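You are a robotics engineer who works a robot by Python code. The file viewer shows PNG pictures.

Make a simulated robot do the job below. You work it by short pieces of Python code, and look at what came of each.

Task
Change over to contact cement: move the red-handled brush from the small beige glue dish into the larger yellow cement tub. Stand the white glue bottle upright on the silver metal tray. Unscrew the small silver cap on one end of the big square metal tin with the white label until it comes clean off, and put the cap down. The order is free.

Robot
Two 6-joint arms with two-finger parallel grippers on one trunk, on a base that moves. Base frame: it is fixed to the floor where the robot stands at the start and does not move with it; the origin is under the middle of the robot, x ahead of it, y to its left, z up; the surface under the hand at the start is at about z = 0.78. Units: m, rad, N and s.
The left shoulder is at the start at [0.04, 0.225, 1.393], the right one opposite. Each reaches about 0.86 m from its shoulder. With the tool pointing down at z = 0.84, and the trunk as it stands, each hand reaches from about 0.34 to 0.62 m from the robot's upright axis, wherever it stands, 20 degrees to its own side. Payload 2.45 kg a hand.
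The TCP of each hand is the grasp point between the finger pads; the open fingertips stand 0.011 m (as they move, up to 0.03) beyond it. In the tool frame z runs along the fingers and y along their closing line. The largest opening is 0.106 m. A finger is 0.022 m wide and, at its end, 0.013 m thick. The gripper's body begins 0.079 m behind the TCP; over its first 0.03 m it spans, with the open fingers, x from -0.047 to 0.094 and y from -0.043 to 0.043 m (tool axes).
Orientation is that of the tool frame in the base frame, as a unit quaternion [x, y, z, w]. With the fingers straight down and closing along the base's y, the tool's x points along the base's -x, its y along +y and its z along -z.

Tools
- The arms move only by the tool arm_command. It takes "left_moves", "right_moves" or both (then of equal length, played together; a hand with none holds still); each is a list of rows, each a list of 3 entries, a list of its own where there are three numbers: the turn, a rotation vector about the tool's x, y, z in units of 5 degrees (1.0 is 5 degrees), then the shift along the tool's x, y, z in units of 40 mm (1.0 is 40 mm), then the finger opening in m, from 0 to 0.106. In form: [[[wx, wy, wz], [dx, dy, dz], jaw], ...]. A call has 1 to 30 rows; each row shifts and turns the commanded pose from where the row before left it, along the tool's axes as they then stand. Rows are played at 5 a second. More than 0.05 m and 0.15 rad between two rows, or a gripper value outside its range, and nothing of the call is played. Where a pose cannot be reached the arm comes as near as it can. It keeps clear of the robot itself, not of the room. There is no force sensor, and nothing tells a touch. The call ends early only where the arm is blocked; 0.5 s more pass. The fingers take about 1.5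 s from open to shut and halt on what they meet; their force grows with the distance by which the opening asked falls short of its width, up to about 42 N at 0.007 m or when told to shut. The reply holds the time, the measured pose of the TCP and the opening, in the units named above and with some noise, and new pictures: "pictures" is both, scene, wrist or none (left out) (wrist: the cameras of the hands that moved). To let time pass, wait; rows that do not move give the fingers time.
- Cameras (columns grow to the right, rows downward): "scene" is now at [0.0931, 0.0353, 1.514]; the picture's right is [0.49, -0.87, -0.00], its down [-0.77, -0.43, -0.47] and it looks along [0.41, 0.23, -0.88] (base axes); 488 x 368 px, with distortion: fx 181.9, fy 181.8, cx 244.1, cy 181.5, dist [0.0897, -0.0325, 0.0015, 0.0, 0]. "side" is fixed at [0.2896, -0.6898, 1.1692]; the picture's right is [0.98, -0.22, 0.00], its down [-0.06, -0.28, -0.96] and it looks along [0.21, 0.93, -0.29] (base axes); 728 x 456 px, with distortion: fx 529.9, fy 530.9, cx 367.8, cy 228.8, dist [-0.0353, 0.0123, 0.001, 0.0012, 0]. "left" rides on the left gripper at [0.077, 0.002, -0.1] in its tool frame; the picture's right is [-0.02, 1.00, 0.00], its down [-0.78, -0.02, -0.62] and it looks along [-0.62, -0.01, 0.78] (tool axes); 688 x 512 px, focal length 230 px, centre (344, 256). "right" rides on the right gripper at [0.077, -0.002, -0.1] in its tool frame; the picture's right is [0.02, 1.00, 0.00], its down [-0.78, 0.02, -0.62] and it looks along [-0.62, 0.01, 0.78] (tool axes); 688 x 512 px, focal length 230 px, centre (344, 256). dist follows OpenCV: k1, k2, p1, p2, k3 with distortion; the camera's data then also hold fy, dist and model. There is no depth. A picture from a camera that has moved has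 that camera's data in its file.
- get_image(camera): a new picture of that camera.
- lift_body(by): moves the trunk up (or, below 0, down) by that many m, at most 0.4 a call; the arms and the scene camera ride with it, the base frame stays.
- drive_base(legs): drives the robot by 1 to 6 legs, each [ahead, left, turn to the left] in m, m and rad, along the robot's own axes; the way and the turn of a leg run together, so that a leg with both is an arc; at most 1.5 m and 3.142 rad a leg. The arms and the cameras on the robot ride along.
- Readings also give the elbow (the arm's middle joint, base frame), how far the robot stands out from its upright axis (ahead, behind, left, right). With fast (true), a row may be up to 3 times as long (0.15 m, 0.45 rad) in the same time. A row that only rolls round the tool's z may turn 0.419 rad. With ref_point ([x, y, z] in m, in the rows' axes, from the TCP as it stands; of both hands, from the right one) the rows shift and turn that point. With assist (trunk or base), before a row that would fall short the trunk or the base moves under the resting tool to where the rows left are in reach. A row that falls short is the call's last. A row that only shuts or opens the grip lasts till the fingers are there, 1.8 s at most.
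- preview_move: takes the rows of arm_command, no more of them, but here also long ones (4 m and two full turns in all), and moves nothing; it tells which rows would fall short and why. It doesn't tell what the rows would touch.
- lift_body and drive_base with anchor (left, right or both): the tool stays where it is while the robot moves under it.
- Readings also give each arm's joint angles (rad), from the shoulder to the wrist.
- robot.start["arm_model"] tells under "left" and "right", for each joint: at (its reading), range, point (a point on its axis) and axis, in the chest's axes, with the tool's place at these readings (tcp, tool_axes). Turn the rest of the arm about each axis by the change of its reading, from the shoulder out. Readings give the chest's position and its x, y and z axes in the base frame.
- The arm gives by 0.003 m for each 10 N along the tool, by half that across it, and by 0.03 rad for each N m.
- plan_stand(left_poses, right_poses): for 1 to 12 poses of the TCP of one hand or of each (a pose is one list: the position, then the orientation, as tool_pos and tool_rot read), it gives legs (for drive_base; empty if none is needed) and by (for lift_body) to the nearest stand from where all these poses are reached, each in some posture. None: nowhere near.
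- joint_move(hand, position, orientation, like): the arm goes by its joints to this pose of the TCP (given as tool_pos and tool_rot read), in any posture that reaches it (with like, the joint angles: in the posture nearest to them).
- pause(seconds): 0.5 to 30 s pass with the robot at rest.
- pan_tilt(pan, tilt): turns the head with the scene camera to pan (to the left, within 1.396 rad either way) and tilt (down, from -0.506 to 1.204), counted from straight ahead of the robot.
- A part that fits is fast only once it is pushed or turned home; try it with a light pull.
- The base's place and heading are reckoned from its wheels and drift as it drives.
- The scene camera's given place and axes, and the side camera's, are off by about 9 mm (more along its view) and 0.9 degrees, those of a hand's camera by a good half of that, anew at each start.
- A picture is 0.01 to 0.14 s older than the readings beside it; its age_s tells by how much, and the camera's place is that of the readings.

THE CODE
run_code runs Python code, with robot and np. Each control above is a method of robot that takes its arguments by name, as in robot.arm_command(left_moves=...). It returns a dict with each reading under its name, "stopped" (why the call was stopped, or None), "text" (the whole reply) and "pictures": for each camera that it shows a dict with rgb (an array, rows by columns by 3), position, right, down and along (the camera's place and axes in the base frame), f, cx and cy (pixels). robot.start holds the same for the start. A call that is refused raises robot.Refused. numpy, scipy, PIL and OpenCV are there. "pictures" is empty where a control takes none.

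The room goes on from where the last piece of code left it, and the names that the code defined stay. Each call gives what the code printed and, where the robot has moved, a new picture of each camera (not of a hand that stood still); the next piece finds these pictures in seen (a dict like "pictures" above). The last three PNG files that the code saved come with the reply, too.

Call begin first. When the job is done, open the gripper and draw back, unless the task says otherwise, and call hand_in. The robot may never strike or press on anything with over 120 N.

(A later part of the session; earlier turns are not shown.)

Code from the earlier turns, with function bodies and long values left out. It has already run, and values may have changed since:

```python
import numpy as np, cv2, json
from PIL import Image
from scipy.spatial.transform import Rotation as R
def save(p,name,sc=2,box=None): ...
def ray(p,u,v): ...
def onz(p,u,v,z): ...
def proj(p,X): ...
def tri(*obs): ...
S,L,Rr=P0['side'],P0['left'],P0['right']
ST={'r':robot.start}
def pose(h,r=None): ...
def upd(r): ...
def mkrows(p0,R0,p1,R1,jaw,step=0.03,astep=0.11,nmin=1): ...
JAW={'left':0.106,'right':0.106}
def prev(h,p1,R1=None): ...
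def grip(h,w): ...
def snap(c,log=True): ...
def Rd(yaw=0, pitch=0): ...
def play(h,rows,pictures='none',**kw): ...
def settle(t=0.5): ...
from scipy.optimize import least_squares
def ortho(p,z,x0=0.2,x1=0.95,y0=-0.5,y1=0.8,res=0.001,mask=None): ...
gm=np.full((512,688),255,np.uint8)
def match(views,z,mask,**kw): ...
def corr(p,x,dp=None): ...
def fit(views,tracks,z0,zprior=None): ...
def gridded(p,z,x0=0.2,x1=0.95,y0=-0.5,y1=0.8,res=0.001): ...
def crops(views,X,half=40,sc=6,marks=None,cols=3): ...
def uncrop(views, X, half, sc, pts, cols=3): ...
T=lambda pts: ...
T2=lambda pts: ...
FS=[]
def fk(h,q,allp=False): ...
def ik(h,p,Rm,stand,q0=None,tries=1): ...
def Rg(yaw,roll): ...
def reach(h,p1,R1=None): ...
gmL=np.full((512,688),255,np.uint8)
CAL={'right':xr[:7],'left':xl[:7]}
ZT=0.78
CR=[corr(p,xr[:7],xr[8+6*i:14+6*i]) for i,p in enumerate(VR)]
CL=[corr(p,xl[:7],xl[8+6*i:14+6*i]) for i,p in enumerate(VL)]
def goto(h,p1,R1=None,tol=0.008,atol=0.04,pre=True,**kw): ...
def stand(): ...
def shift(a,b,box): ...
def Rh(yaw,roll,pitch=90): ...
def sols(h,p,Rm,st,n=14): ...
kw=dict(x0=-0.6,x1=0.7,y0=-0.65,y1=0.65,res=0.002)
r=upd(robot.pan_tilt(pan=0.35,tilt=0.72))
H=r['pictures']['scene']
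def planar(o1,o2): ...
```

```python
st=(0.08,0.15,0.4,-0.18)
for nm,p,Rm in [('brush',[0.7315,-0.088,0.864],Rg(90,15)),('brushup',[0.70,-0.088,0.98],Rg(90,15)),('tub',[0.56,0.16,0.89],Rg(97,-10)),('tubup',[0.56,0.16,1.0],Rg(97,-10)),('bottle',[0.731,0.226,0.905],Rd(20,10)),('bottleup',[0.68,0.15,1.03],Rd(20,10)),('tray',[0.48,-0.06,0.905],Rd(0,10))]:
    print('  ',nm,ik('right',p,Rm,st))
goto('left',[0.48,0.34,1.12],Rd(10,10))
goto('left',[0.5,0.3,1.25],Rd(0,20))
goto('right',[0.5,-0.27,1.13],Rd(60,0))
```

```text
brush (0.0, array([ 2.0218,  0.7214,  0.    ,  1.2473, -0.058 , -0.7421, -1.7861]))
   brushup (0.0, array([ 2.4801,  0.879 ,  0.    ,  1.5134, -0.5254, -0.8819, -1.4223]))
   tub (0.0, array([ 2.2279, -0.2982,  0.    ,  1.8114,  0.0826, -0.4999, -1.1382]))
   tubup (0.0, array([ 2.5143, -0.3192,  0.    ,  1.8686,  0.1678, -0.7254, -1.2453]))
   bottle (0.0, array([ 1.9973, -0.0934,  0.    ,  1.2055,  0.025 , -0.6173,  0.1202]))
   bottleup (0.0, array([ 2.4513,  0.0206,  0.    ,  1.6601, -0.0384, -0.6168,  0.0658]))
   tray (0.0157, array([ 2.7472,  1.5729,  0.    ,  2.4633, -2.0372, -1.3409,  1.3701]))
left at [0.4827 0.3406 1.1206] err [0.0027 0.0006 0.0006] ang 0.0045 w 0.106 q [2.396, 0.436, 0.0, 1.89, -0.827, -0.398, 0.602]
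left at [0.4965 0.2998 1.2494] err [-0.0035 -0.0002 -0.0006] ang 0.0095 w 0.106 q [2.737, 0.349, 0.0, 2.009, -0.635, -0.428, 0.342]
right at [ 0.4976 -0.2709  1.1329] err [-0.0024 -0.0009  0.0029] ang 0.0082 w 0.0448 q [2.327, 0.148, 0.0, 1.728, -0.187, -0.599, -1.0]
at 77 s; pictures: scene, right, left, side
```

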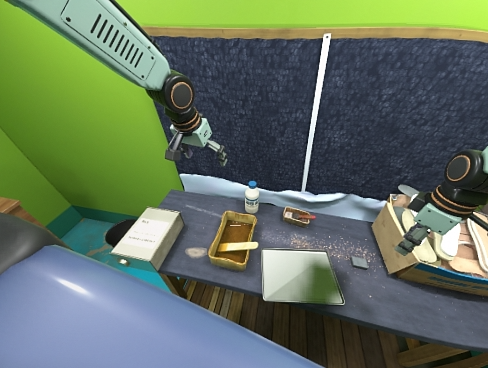

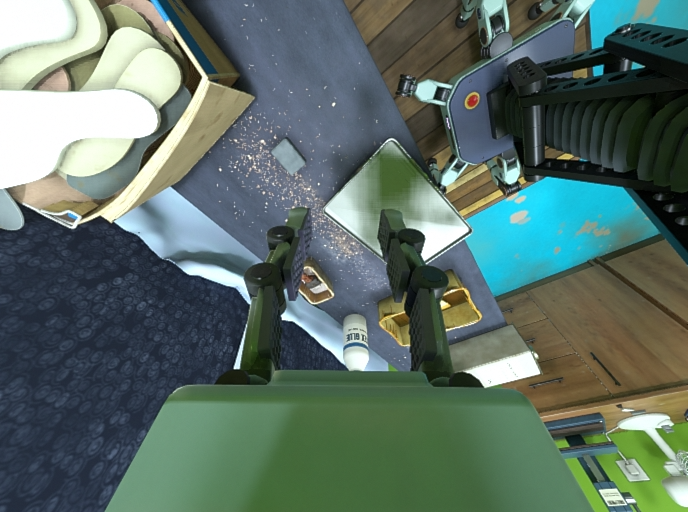

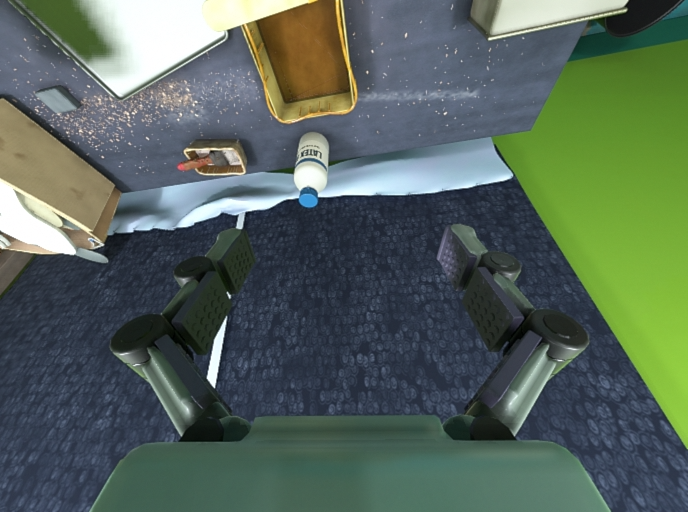

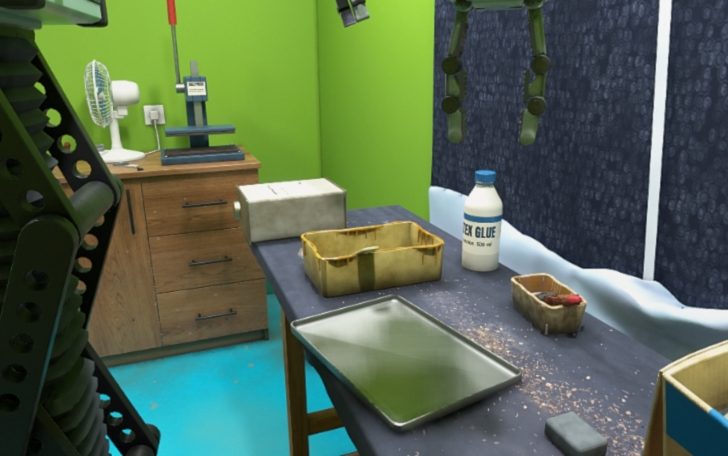

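```python
r=upd(robot.drive_base(legs=[[0,0,0.4]]));print(r['robot x, y, heading'],stand())
def legto(x,y):
    bx,by,hd,_=stand();d=R.from_euler('z',-hd).apply([x-bx,y-by,0]);return [float(d[0]),float(d[1]),0.0]
r=upd(robot.drive_base(legs=[legto(0.075,0.15)]));print(r['text']);print(stand())
```

```text
[-0.0019, -0.0014, 0.387] (-0.0037, -0.0019, np.float64(0.3886216349999077), 0.0017999999999998018)
time_s: 83.9
left_tool_pos: [0.4266, 0.6137, 1.2499]
left_tool_rot: [-0.191, 0.966, 0.033, 0.169]
left_gripper_width: 0.106
left_joint angles: [2.735, 0.344, 0.0, 2.011, -0.639, -0.422, 0.358]
left_elbow: [0.1253, 0.531, 1.6643]
right_tool_pos: [0.6441, 0.0874, 1.1311]
right_tool_rot: [-0.658, 0.753, 0.0, 0.0]
right_gripper_width: 0.0448
right_joint angles: [2.325, 0.148, 0.0, 1.726, -0.187, -0.6, -1.002]
right_elbow: [0.4576, 0.01, 1.5902]
trunk travel left (down, up): [-0.507, -0.001]
robot x, y, heading: [0.079, 0.1526, 0.388]
stands out: [0.545, 0.331, 0.395, 0.39]
chest position: [0.0813, 0.1493, 1.3931]
chest axes: [[0.9249, 0.3803, -0.0012], [-0.3803, 0.9249, 0.0019], [0.0018, -0.0013, 1.0]]
head pan, tilt: [0.349, 0.719]
(0.0813, 0.1493, np.float64(0.3901066466852685), 0.0008999999999999009)
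at 84 s; pictures: scene, right, left, side
```

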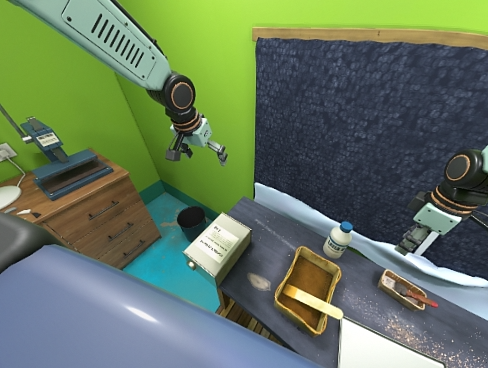

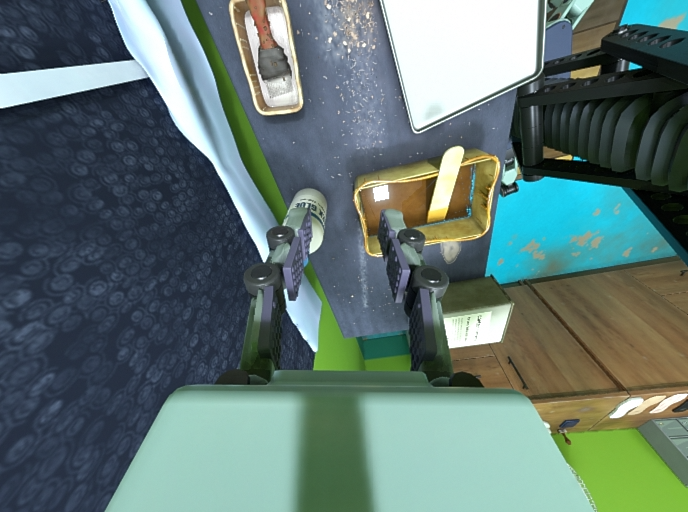

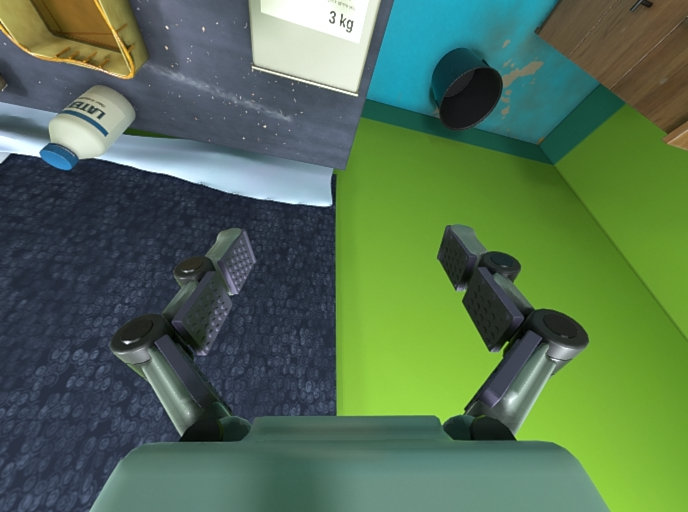

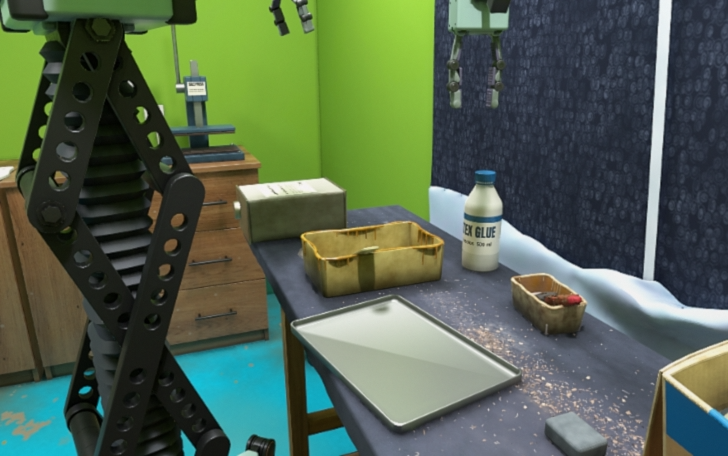

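```python
goto('right',[0.66,-0.12,1.15],Rd(90,0))
assert pose('left')[0][2]-0.18>1.03 and pose('right')[0][2]-0.18>0.95
r=upd(robot.lift_body(by=-0.18));print(pose('left')[0],pose('right')[0],stand())
def csnap(c):
    p=snap(c);return corr(p,CAL[c]) if c in CAL else p
settle();V=[csnap('right')]
goto('right',[0.73,-0.11,0.97],Rg(90,15));settle();V.append(csnap('right'))
save(V[-1],'a.png',2)
```

```text
right at [ 0.658  -0.1187  1.1541] err [-0.002   0.0013  0.0041] ang 0.0053 w 0.0448 q [2.587, 0.918, 0.0, 1.724, -1.007, -0.923, -1.023]
[0.4239 0.6151 1.0701] [ 0.6588 -0.1192  0.975 ] (0.0781, 0.1507, np.float64(0.3901446776128245), -0.1775000000000002)
right at [ 0.7298 -0.1093  0.9684] err [-0.0002  0.0007 -0.0016] ang 0.0114 w 0.0448 q [2.307, 0.805, 0.0, 1.299, -0.316, -0.935, -1.62]
at 91 s; pictures: scene, right, left, side, a.png
```

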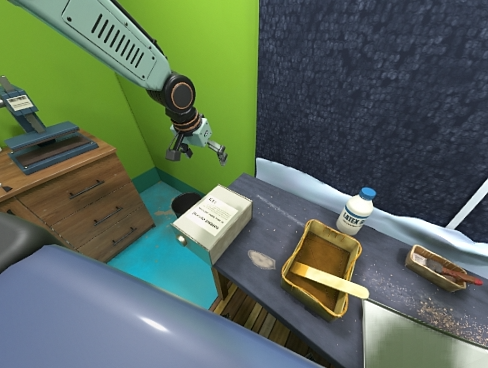

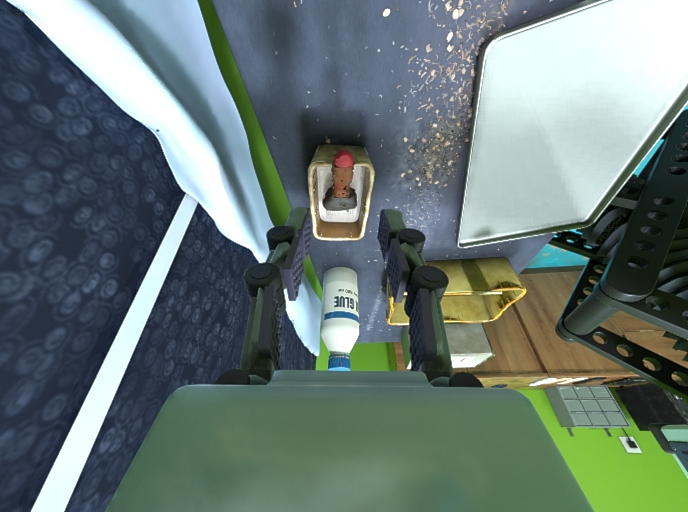

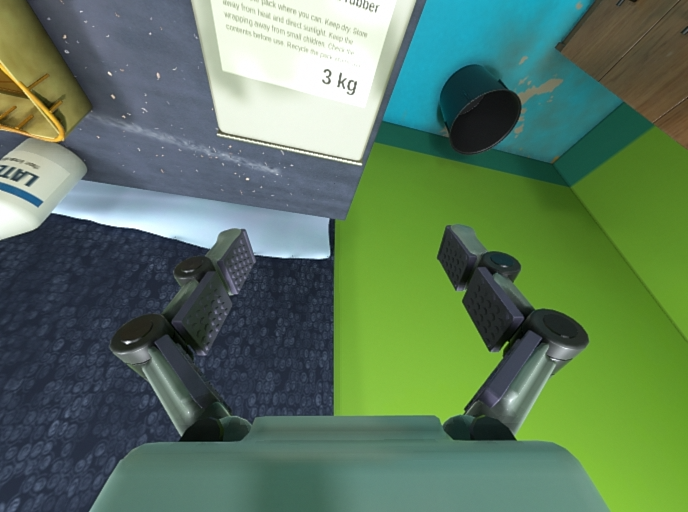

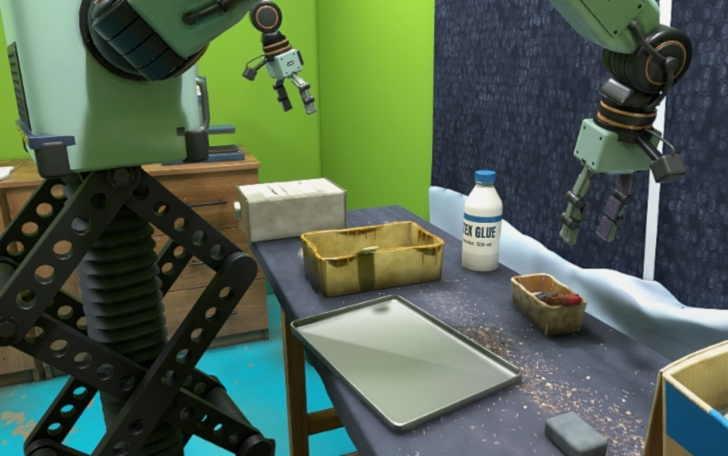

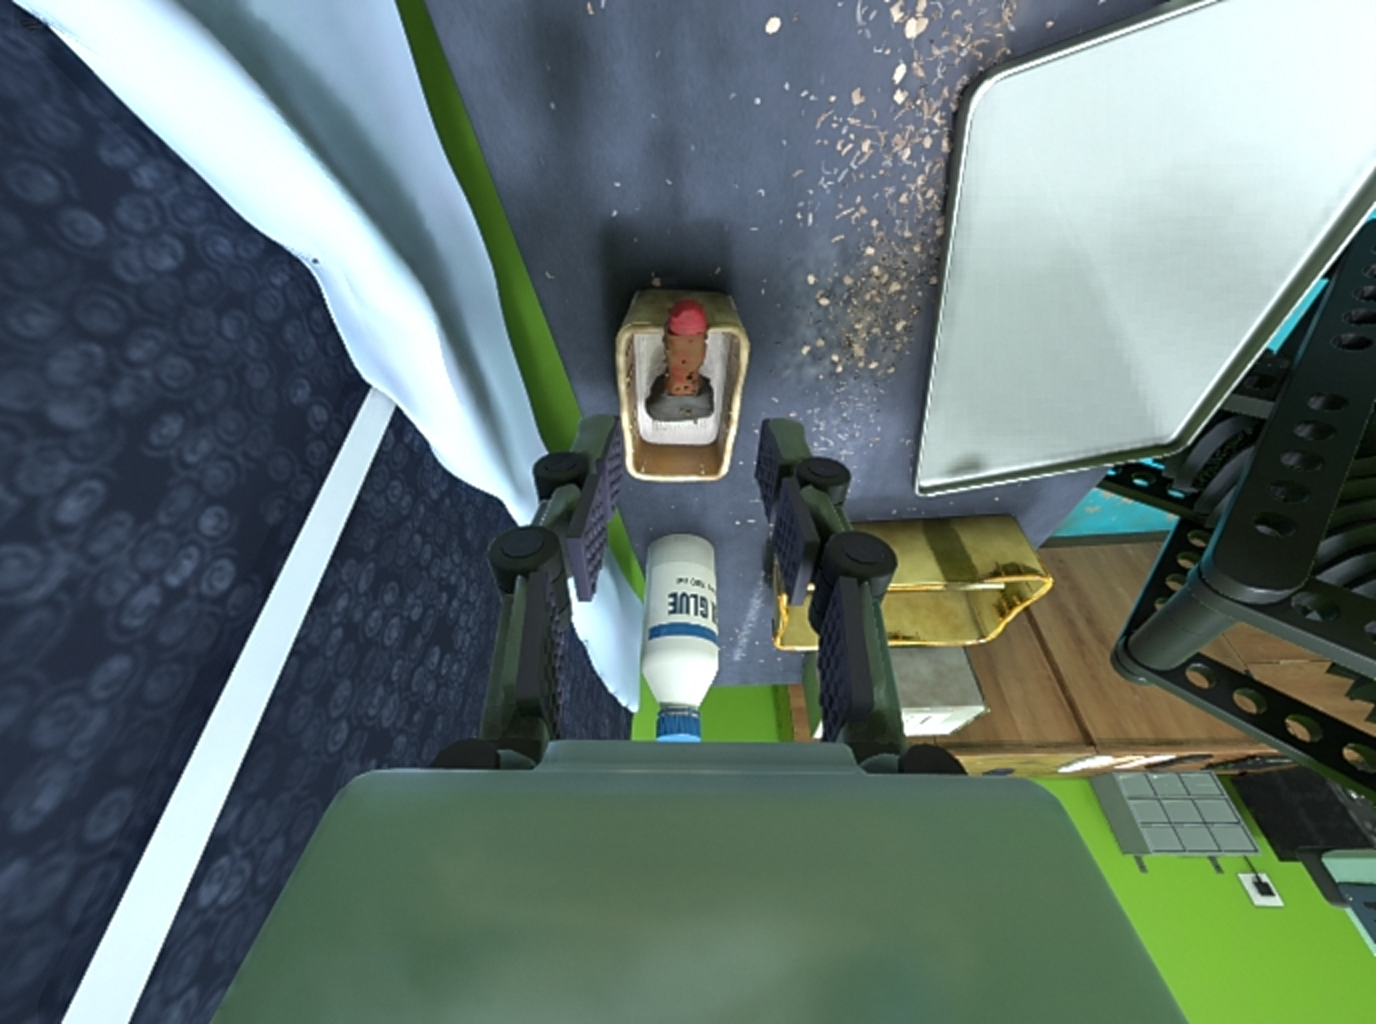

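```python
goto('right',[0.73,-0.02,0.95],Rg(90,-5));settle();V.append(csnap('right'))
goto('right',[0.70,-0.09,0.92],Rg(90,5));settle();V.append(csnap('right'))
goto('right',[0.731,-0.105,0.91],Rg(90,15));settle();V.append(csnap('right'))
gmAll=gm.copy();gmAll[200:,200:490]=0
gmAllL=gmL.copy();gmAllL[200:,200:490]=0
def bp(im):
    g=cv2.cvtColor(im,cv2.COLOR_RGB2GRAY).astype(np.float32);return cv2.GaussianBlur(g,(0,0),1.5)-cv2.GaussianBlur(g,(0,0),6)
def tabmask(o):
    md=cv2.medianBlur(o[0],15).astype(int)
    tab=((md[...,2]>md[...,0]+6)&(md[...,2]<190)&(md[...,2]>60)&(md[...,1]<md[...,2]-4)&(o[2]>0)).astype(np.uint8)
    return cv2.erode(tab,np.ones((41,41),np.uint8))
REF=[ortho(p,ZT,mask=gm) for p in (CR[1],CR[4],CR[9],CR[7])]+[ortho(p,ZT,mask=gmL) for p in (CL[1],CL[2],CL[7])]
REFG=[(bp(o[0]),tabmask(o)) for o in REF]
def drift(p,Sr=35):
    o=ortho(p,ZT,mask=gmAll if p['cam']=='right' else gmAllL);g=bp(o[0]);H=20;A=[];B=[]
    ok=cv2.erode(o[2],np.ones((2*H,2*H),np.uint8))
    for rg,rm in REFG:
        m=(rm&(ok>0)).astype(np.uint8);k=H+Sr+2;m[:k]=0;m[-k:]=0;m[:,:k]=0;m[:,-k:]=0
        pts=cv2.goodFeaturesToTrack(rg,40,0.03,15,mask=m)
        if pts is None:continue
        for x,y in pts[:,0].astype(int):
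            c=cv2.matchTemplate(g[y-H-Sr:y+H+Sr+1,x-H-Sr:x+H+Sr+1],rg[y-H:y+H+1,x-H:x+H+1],cv2.TM_CCOEFF_NORMED)
            _,mx,_,(a,b)=cv2.minMaxLoc(c)
            if mx>0.75:A.append([0.95-y*.001,0.8-x*.001]);B.append([0.95-(y+b-Sr)*.001,0.8-(x+a-Sr)*.001])
    A,B=np.array(A),np.array(B)
    if len(A)<4: print('no matches');return None
    M,inl=cv2.estimateAffinePartial2D(A*1000,B*1000,ransacReprojThreshold=2.5)
    inl=inl[:,0]>0;M[:,2]/=1000;c=A[inl].mean(0)
    print('n',inl.sum(),'/',len(A),'scale %.4f rot %.2f deg'%(np.hypot(*M[:,0]),np.degrees(np.arctan2(M[1,0],M[0,0]))),'at',c,'shift',B[inl].mean(0)-c)
    return M
for p in V: drift(p)
Image.fromarray(crops(V,[0.733,-0.04,0.83],half=80,sc=3)).save('a.png')
```

```text
right at [ 0.73   -0.0213  0.9502] err [ 0.     -0.0013  0.0002] ang 0.0079 w 0.0448 q [2.197, 0.405, 0.0, 1.382, -0.445, -0.824, -1.204]
right at [ 0.699  -0.0913  0.9195] err [-0.001  -0.0013 -0.0005] ang 0.0043 w 0.0448 q [2.276, 0.731, 0.0, 1.503, -0.562, -0.737, -1.337]
right at [ 0.7296 -0.1046  0.9111] err [-0.0014  0.0004  0.0011] ang 0.0086 w 0.0448 q [2.152, 0.777, 0.0, 1.274, -0.187, -0.82, -1.719]
n 59 / 60 scale 0.9995 rot -0.35 deg at [ 0.6853 -0.1702] shift [-0.0014 -0.0028]
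n 55 / 55 scale 0.9996 rot -0.45 deg at [ 0.6723 -0.102 ] shift [-0.001  -0.0038]
n 36 / 36 scale 0.9982 rot -0.18 deg at [ 0.6641 -0.0849] shift [-0.0008 -0.0025]
n 39 / 39 scale 1.0046 rot -0.28 deg at [ 0.6725 -0.1205] shift [-0.0006 -0.0039]
n 41 / 41 scale 1.0040 rot -0.31 deg at [ 0.6735 -0.1147] shift [-0.001  -0.0028]
at 98 s; pictures: scene, right, side, a.png
```

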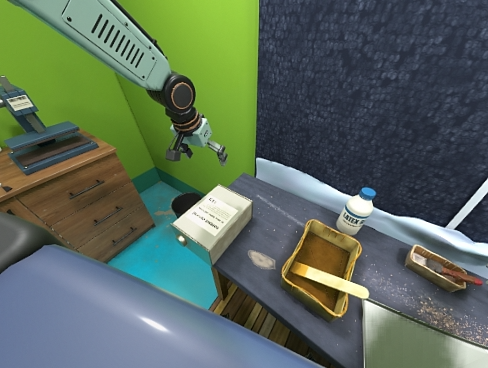

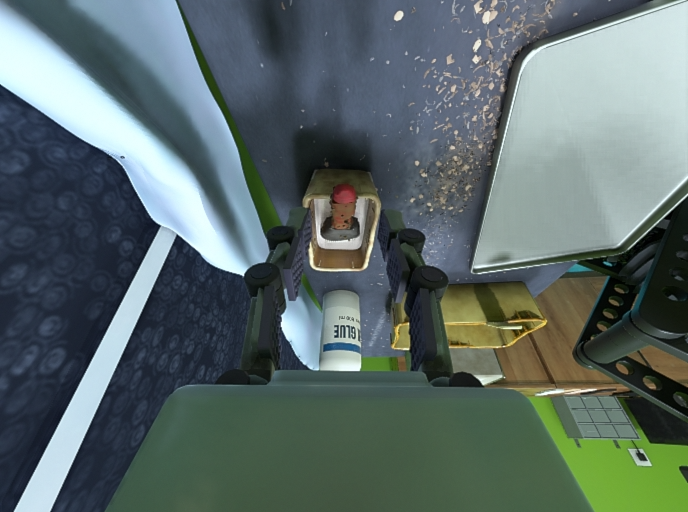

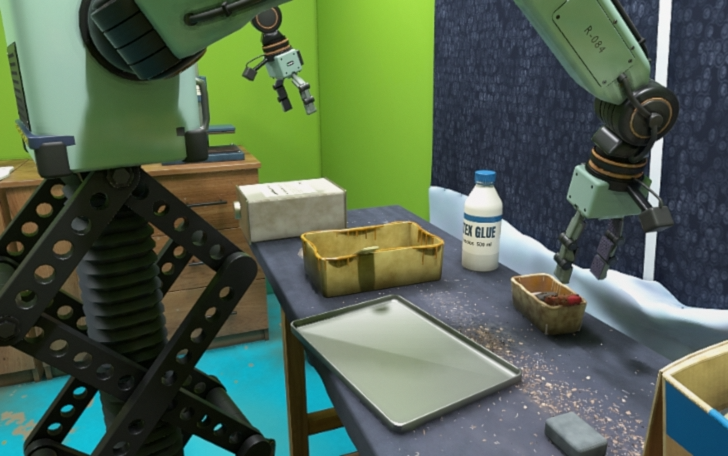

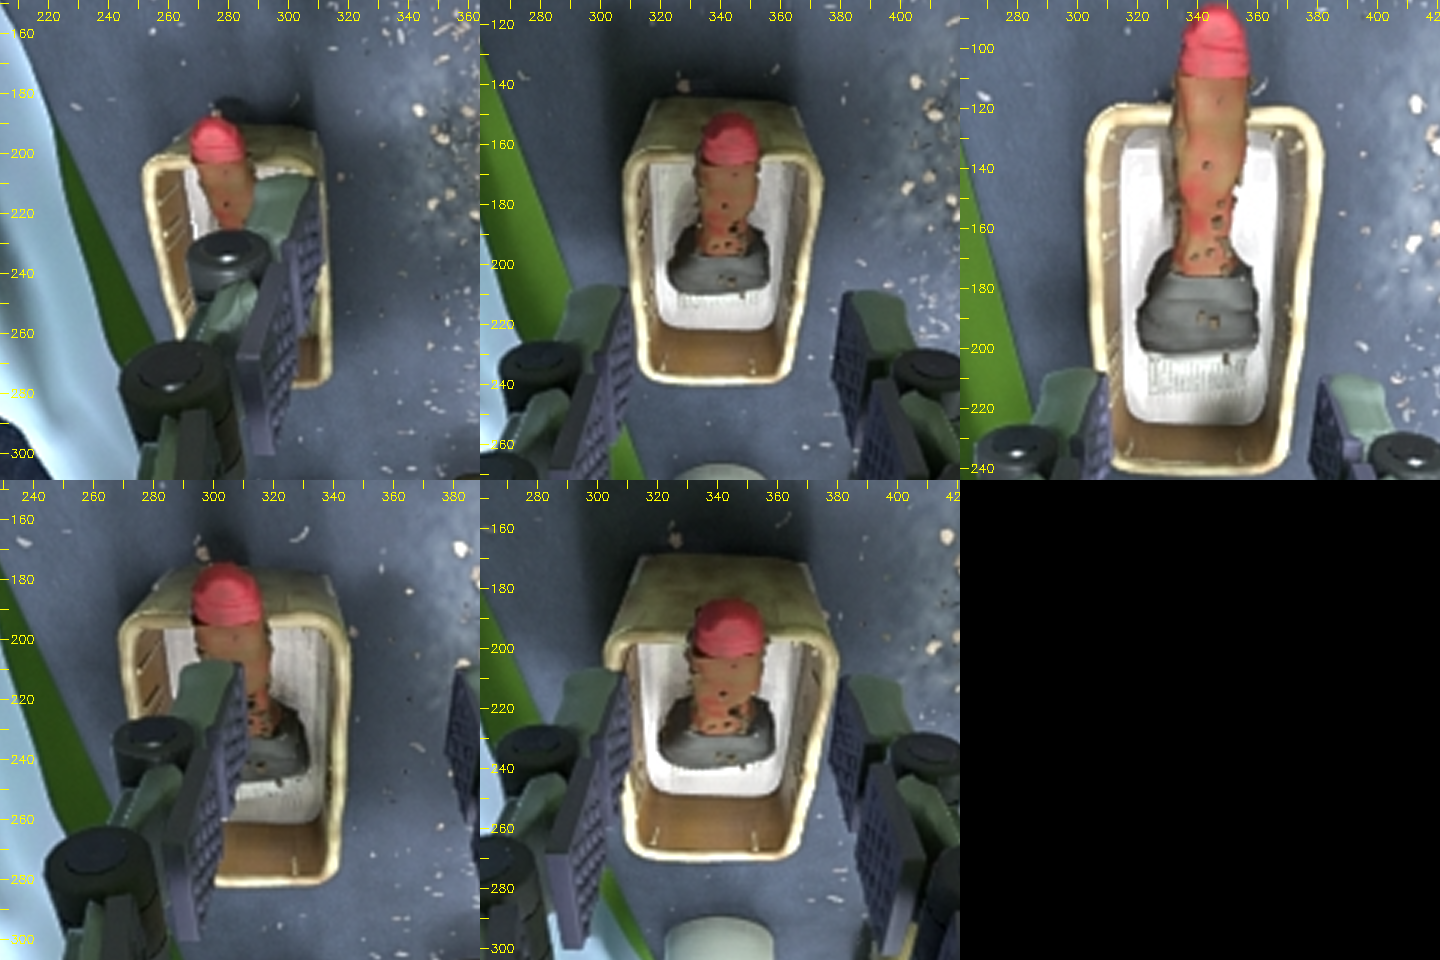

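```python
T=lambda pts:tri(*uncrop(V,[0.733,-0.04,0.83],80,3,pts))
print('ball',T([(217,141),(729,139),(1215,36),(227,595),(729,629)]))
print('spot on handle top',T([(227,205),(724,205),(1207,165),(724,693)]))
print('ferrule spot',T([(728,279),(1208,319),(728,750)]))
print('bristle spot',T([(742,295),(1226,358),(279,782),(742,768)]))
print('bristle end',T([(717,308),(1194,393)]))
print('rim near left',T([(152,163),(633,164),(1100,117),(130,627),(617,642)]))
print('rim near right',T([(812,166),(1309,120),(337,630),(826,645)]))
print('rim far right',T([(787,374),(1278,463),(329,878),(793,850)]))
print('floor far right',T([(771,324),(1258,417),(318,819),(780,792)]))
print('floor far left',T([(666,324),(1131,416),(655,792)]))
# closed finger centre in the tool frame, by the calibrated camera
pc=corr(FS[4][1],CAL['right']);tp,tR=pc['tool']
for dz in (0.0,0.029):
    print(dz,proj(pc,tp+tR.apply([0.011,0,dz])))
Image.fromarray(crops([pc],tp,half=50,sc=8,marks=[tp+tR.apply([0.011,0,dz]) for dz in (0,0.01,0.02,0.029)],cols=1)).save('a.png')
```

```text
ball (array([ 0.7304, -0.0931,  0.849 ]), [0.0011, 0.0007, 0.0004, 0.0009, 0.0008])
spot on handle top (array([ 0.732 , -0.0633,  0.8415]), [0.0006, 0.001, 0.0003, 0.0005])
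ferrule spot (array([ 0.7298, -0.0113,  0.8181]), [0.0002, 0.0002, 0.0002])
bristle spot (array([0.7231, 0.0049, 0.8109]), [0.0005, 0.0006, 0.0014, 0.0015])
bristle end (array([0.7346, 0.0259, 0.7965]), [0.0002, 0.0002])
rim near left (array([ 0.7632, -0.0737,  0.8312]), [0.0014, 0.0012, 0.0, 0.0007, 0.0011])
rim near right (array([ 0.7018, -0.0748,  0.8322]), [0.0002, 0.0005, 0.001, 0.0006])
rim far right (array([0.701 , 0.0404, 0.8277]), [0.0015, 0.0007, 0.0014, 0.0007])
floor far right (array([0.7072, 0.0336, 0.8005]), [0.001, 0.001, 0.0007, 0.0018])
floor far left (array([0.7606, 0.0342, 0.8017]), [0.0014, 0.0004, 0.0012])
0.0 [[342.4414 228.6067]]
0.029 [[342.6329 205.0222]]
at 98 s; pictures: a.png
```

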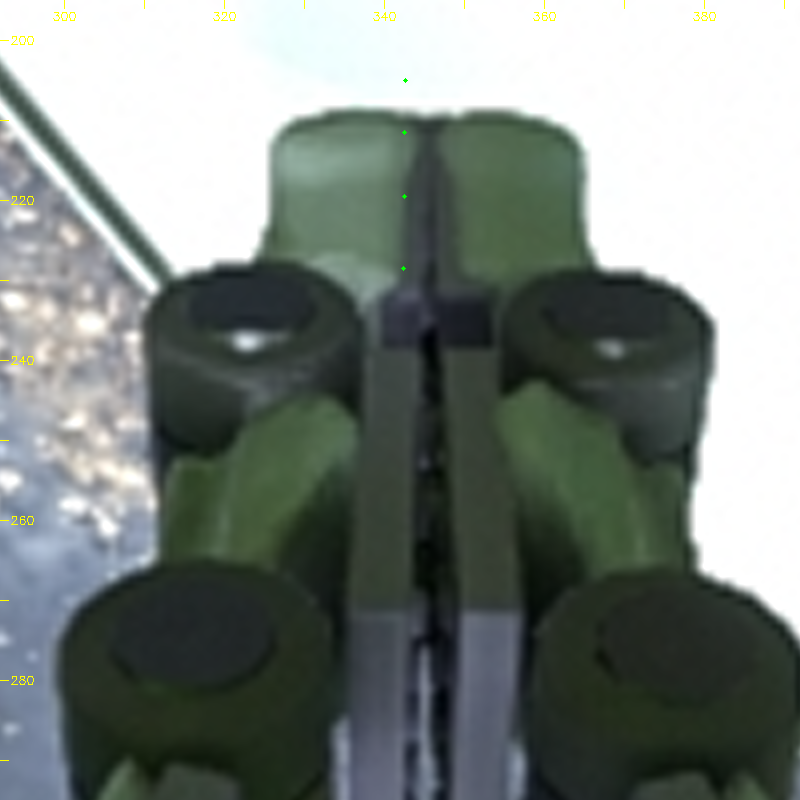

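```python
RB=Rg(90,15);zb=RB.apply([0,0,1]);PB=np.array([0.7318,-0.0918,0.863])
goto('right',PB-0.025*zb,RB,jaw=0.036,step=0.012)
settle()
goto('right',PB-0.008*zb,RB,step=0.006);settle()
goto('right',PB,RB,step=0.004);settle();print(pose('right')[0])
a=csnap('right');b=snap('side')
save(a,'a.png',5,(260,150,430,310));save(b,'b.png',7,(500,230,640,345))
```

```text
right at [ 0.7327 -0.0982  0.8863] err [ 0.0009  0.0001 -0.0008] ang 0.0095 w 0.0357 q [2.072, 0.737, 0.0, 1.243, -0.108, -0.791, -1.754]
right at [ 0.7307 -0.0931  0.8722] err [-0.0011  0.0008  0.0015] ang 0.0073 w 0.0357 q [2.028, 0.716, 0.0, 1.237, -0.068, -0.756, -1.782]
right at [ 0.7345 -0.0931  0.8633] err [ 0.0027 -0.0013  0.0003] ang 0.0067 w 0.0357 q [1.991, 0.709, 0.0, 1.208, -0.014, -0.759, -1.826]
[ 0.7345 -0.093   0.8632]
at 103 s; pictures: scene, right, side, a.png, b.png
```

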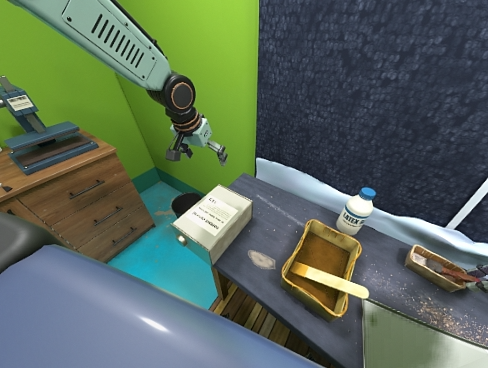

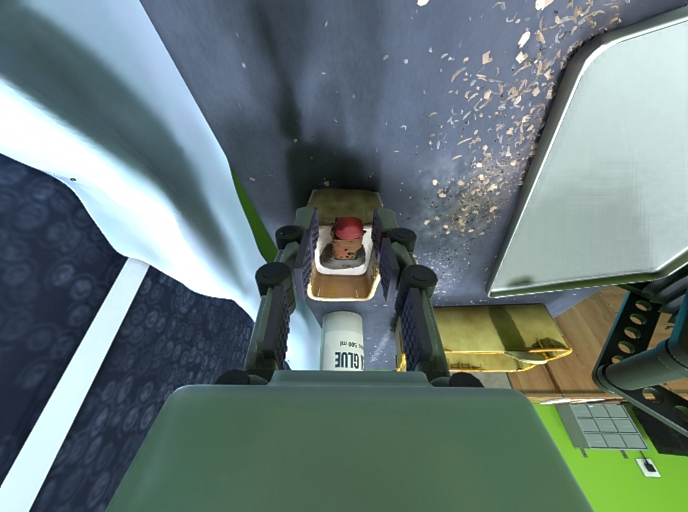

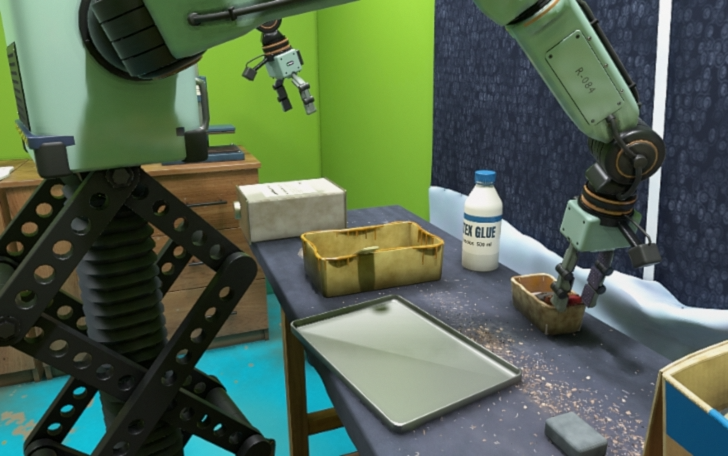

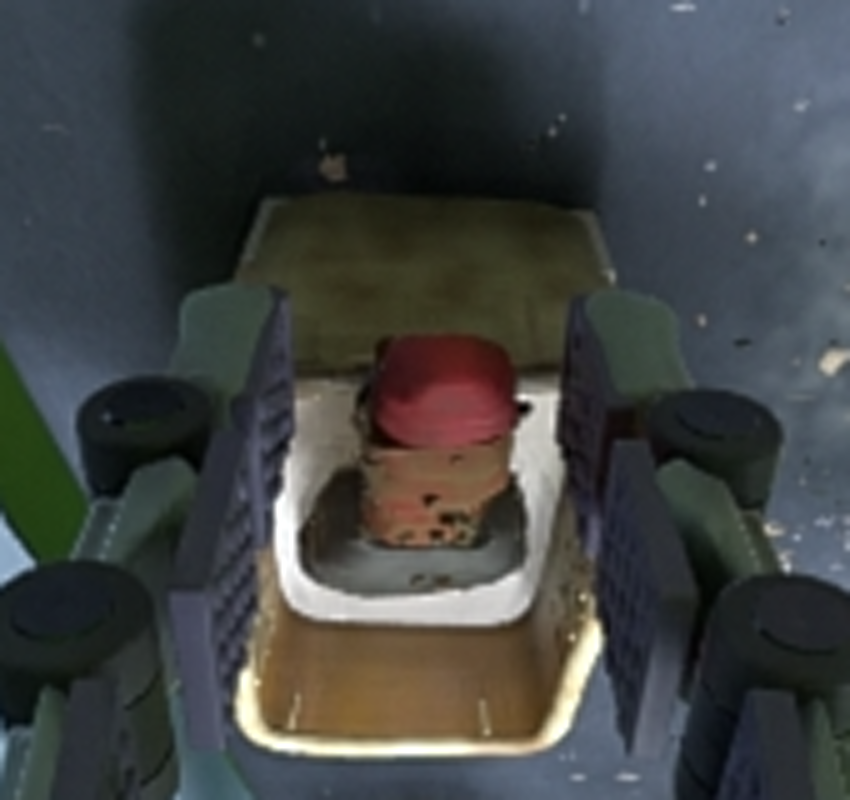

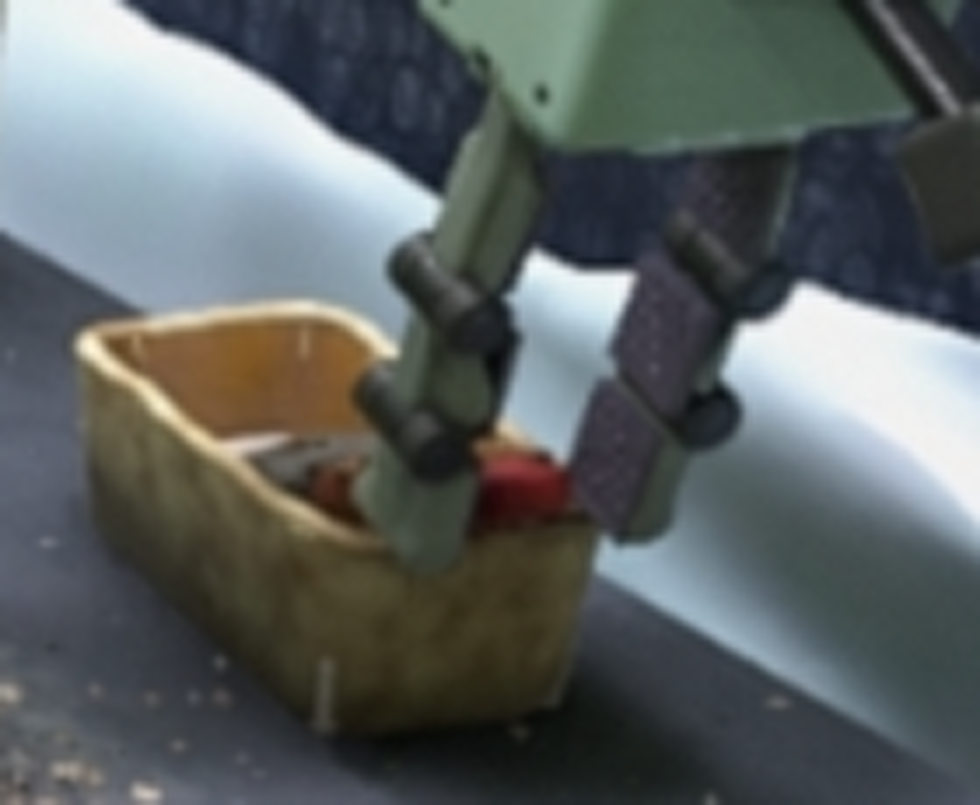

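```python
def nudge(h,d,n=1):
    Rc=pose(h)[1];v=Rc.inv().apply(np.array(d,float)/n)/0.04
    r=play(h,[[[0,0,0],list(map(float,v)),JAW[h]]]*n);print(h,pose(h)[0],r[h+'_gripper_width']);return r
nudge('right',[-0.002,0.002,0])
grip('right',0.024);grip('right',0.005);settle()
G0=csnap('right');print(pose('right')[0],ST['r']['right_gripper_width'])
nudge('right',[0,-0.002,0.03],5);settle()
G1=csnap('right');b=snap('side')
save(np.hstack([G0['rgb'][150:310,270:420],G1['rgb'][150:310,270:420]]),'a.png',5);save(b,'b.png',7,(500,230,640,345))
```

```text
right [ 0.7313 -0.0908  0.8625] 0.0357
right width 0.0236
right width 0.0219
[ 0.7315 -0.0907  0.8625] 0.0219
right [ 0.7312 -0.0927  0.8913] 0.0219
at 107 s; pictures: scene, right, side, a.png, b.png
```

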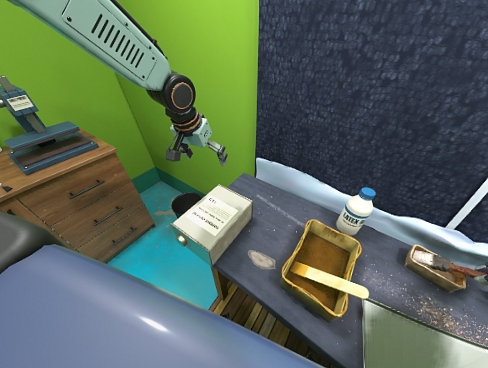

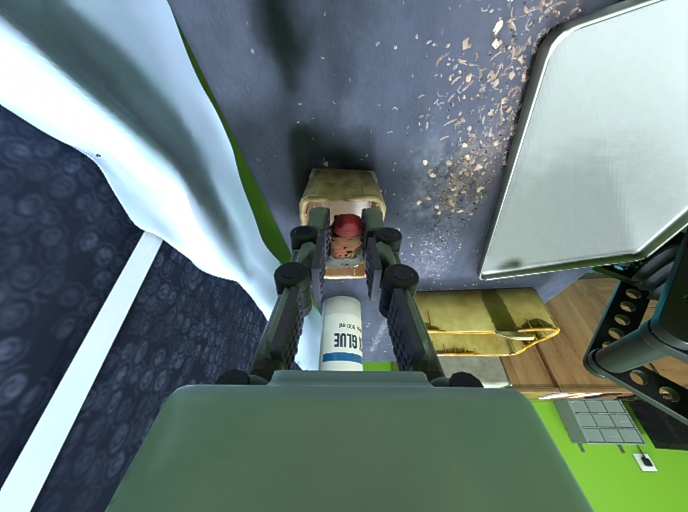

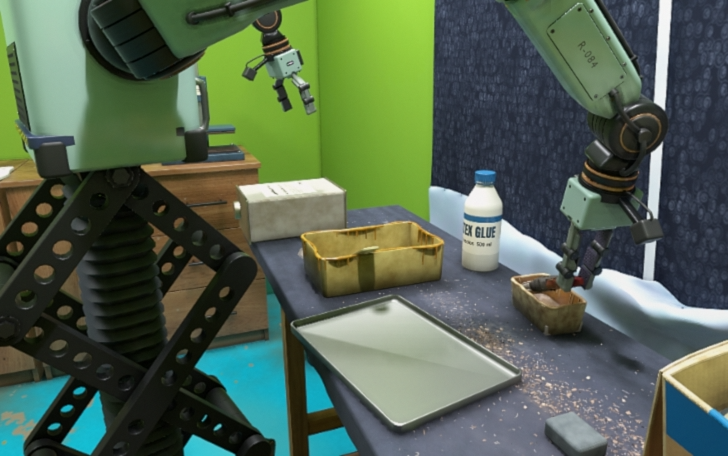

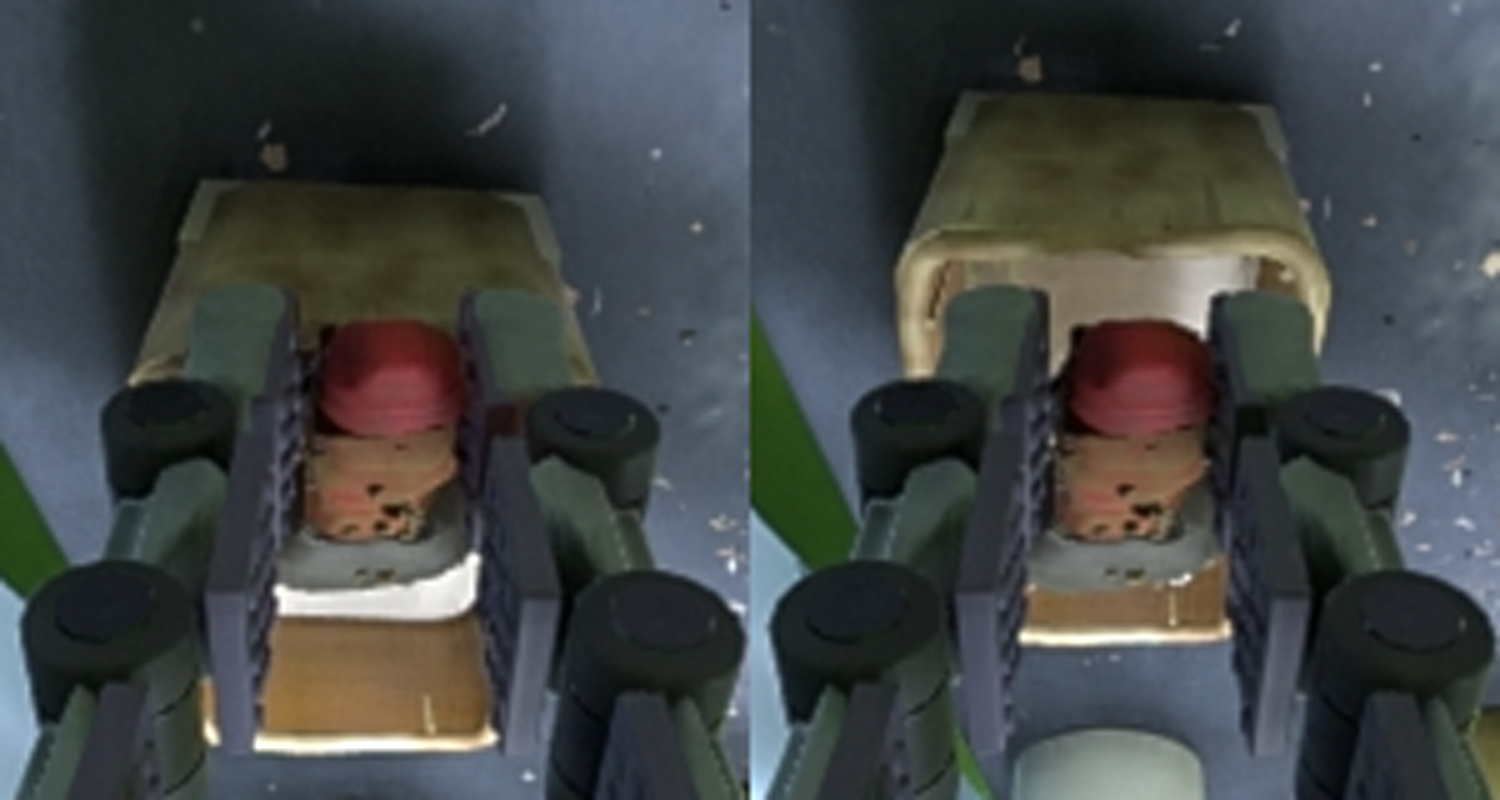

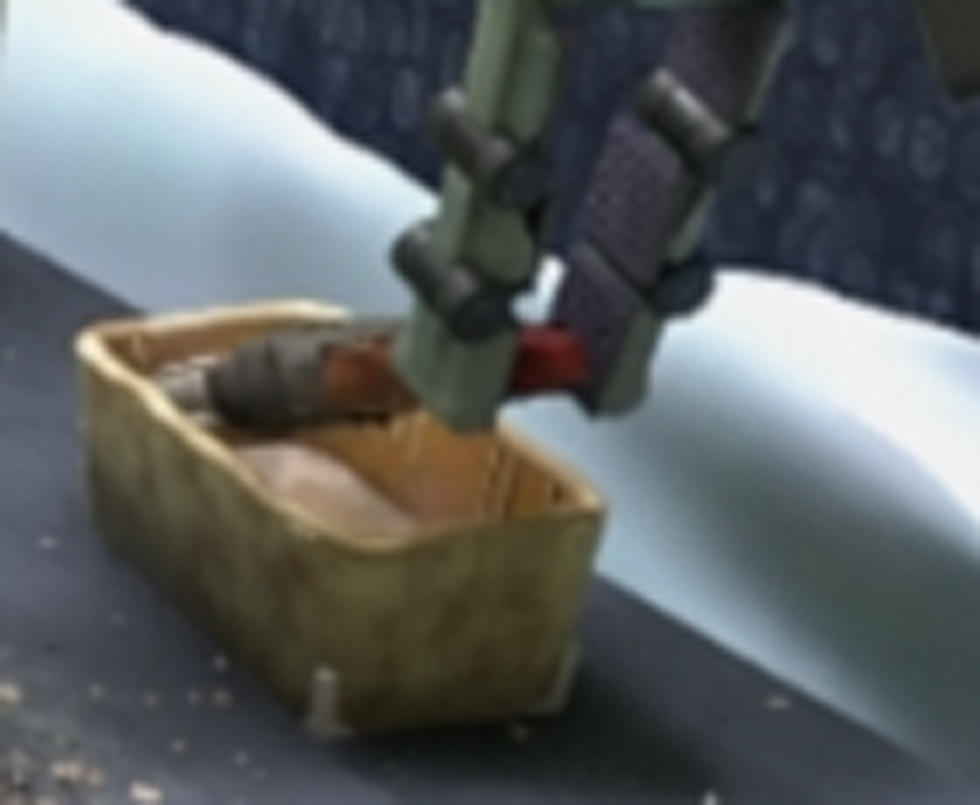

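```python
TB=(np.array([0.7315,-0.0907,0.8625]),G0['tool'][1])
goto('right',[0.725,-0.095,0.97],RB,step=0.015)
goto('right',[0.60,-0.09,0.98],Rd(10,0),step=0.02,astep=0.1);settle()
b=snap('side');PS=pose('right')
Image.fromarray(crops([b],PS[0]+[0.04,0,-0.04],half=90,sc=6,cols=1,marks=[PS[0]+PS[1].apply([0,0,0.03])])).save('a.png')
```

```text
right at [ 0.7262 -0.0943  0.97  ] err [0.0012 0.0007 0.    ] ang 0.0031 w 0.0219 q [2.332, 0.789, 0.0, 1.353, -0.332, -0.901, -1.576]
right at [ 0.5997 -0.0907  0.9805] err [-0.0003 -0.0007  0.0005] ang 0.0058 w 0.0219 q [2.758, 1.042, 0.0, 1.974, -1.225, -1.018, 0.627]
at 113 s; pictures: scene, right, side, a.png
```

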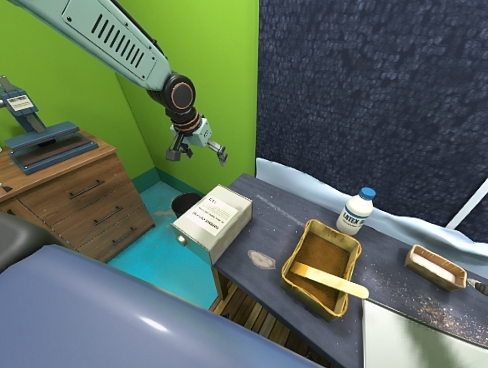

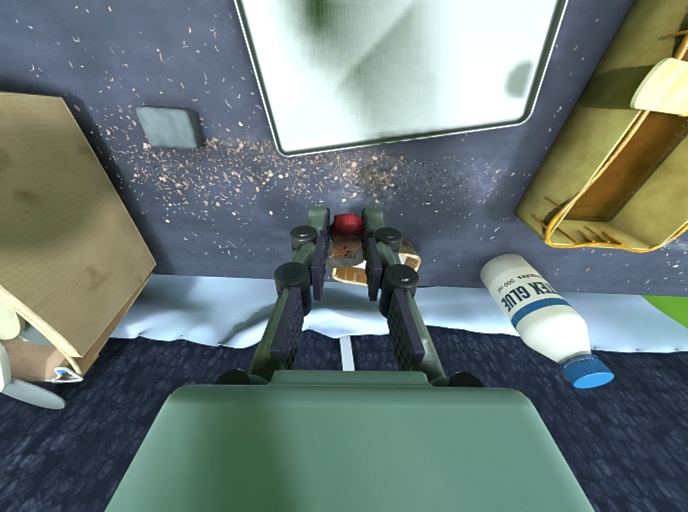

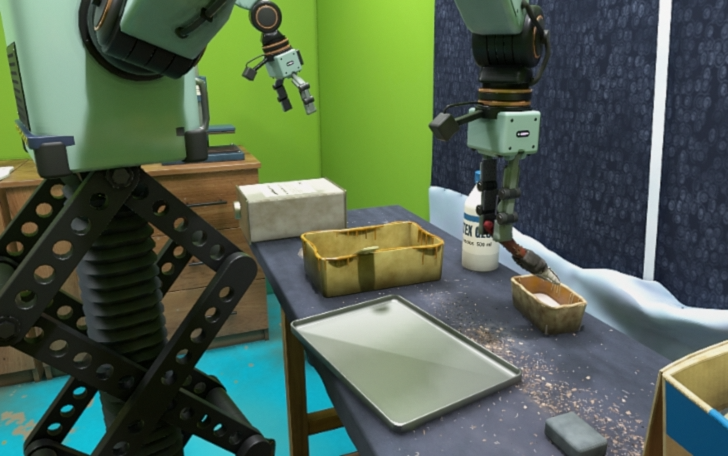

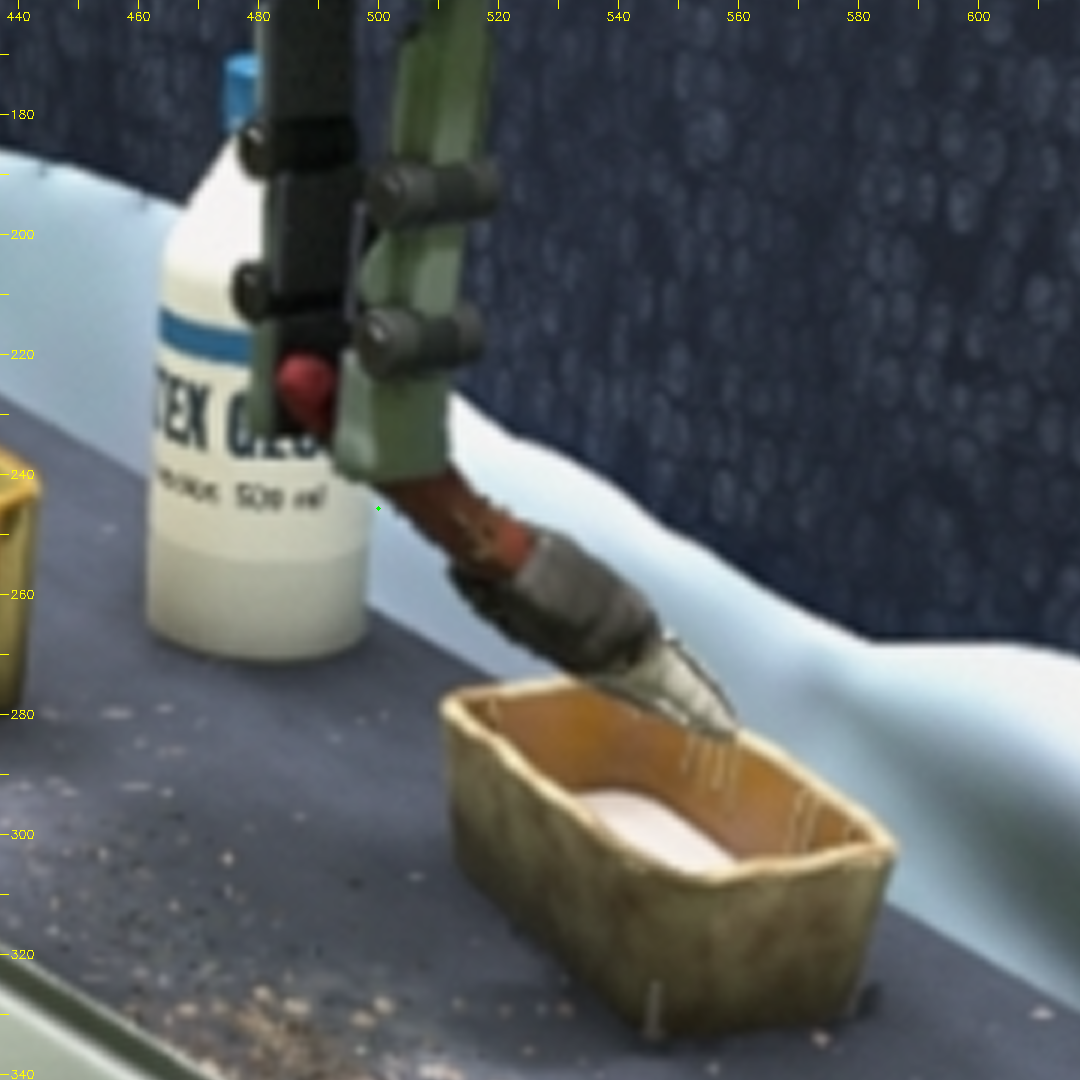

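```python
pw=np.array([[0.7313,0.2257,0.9675],[0.7315,-0.0886,0.8467],[0.5006,-0.2,0.9927],[0.3374,0.5189,0.9885],[0.6009,-0.088,0.9505],[0.7030,-0.072,0.831],[0.7645,-0.071,0.831],[0.702,0.044,0.827],[0.2800,0.4755,0.891],[0.259,0.633,0.891],[0.503,0.505,0.891]])
px=np.array([[485.3,172.7],[573.5,299],[459.5,239.3],[267,151],[495.5,237.5],[549,306.5],[584.5,302.5],[512,279],[247,202.5],[237,185.5],[346,190.5]])
def rs(x): return np.r_[((proj(corr(S,x),pw)-px)/1.0).ravel(),x[:3]/0.01,x[3:]/0.015]
so=least_squares(rs,np.zeros(6),loss='soft_l1');print(so.x,(proj(corr(S,so.x),pw)-px).round(1).T)
CAL['side']=so.x
bc=corr(b,CAL['side'])
def intool(p,u,v,P,yy):
    o,d=ray(p,u,v);o=P[1].inv().apply(o-P[0]);d=P[1].inv().apply(d);return o+d*(yy-o[1])/d[1]
print('tip near corner',intool(bc,560,283,PS,-0.014),'ferrule near low',intool(bc,546,270,PS,-0.02),'ball',intool(bc,488,225,PS,0))
print('ferrule low edge',intool(bc,534,275,PS,0.0),intool(bc,512,259,PS,0.0))
# tub floor / cement surface / rim from the left views
vv=[CL[2],CL[3],CL[4],CL[5],CL[7],CR[1]]
Image.fromarray(crops(vv,[0.56,0.23,0.81],half=100,sc=2,marks=[[0.63,0.17,0.783],[0.612,0.312,0.783],[0.56,0.157,0.85],[0.60,0.16,0.855]])).resize((1500,1000)).save('a.png')
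```

```text
[-0.0019  0.0024 -0.0136 -0.006   0.0064  0.0142] [[-0.7  0.8 -0.6  1.8 -0.   0.5  1.3 -1.  -0.3  0.3 -3.4]
 [ 2.6  0.  -0.   0.5  0.4 -0.2 -1.   0.6 -3.1 -0.2 -0.3]]
tip near corner [-0.1067 -0.014   0.1066] ferrule near low [-0.0731 -0.02    0.0792] ball [0.0134 0.     0.0096]
ferrule low edge [-0.0706  0.      0.0935] [-0.0297  0.      0.0633]
at 113 s; pictures: a.png
```

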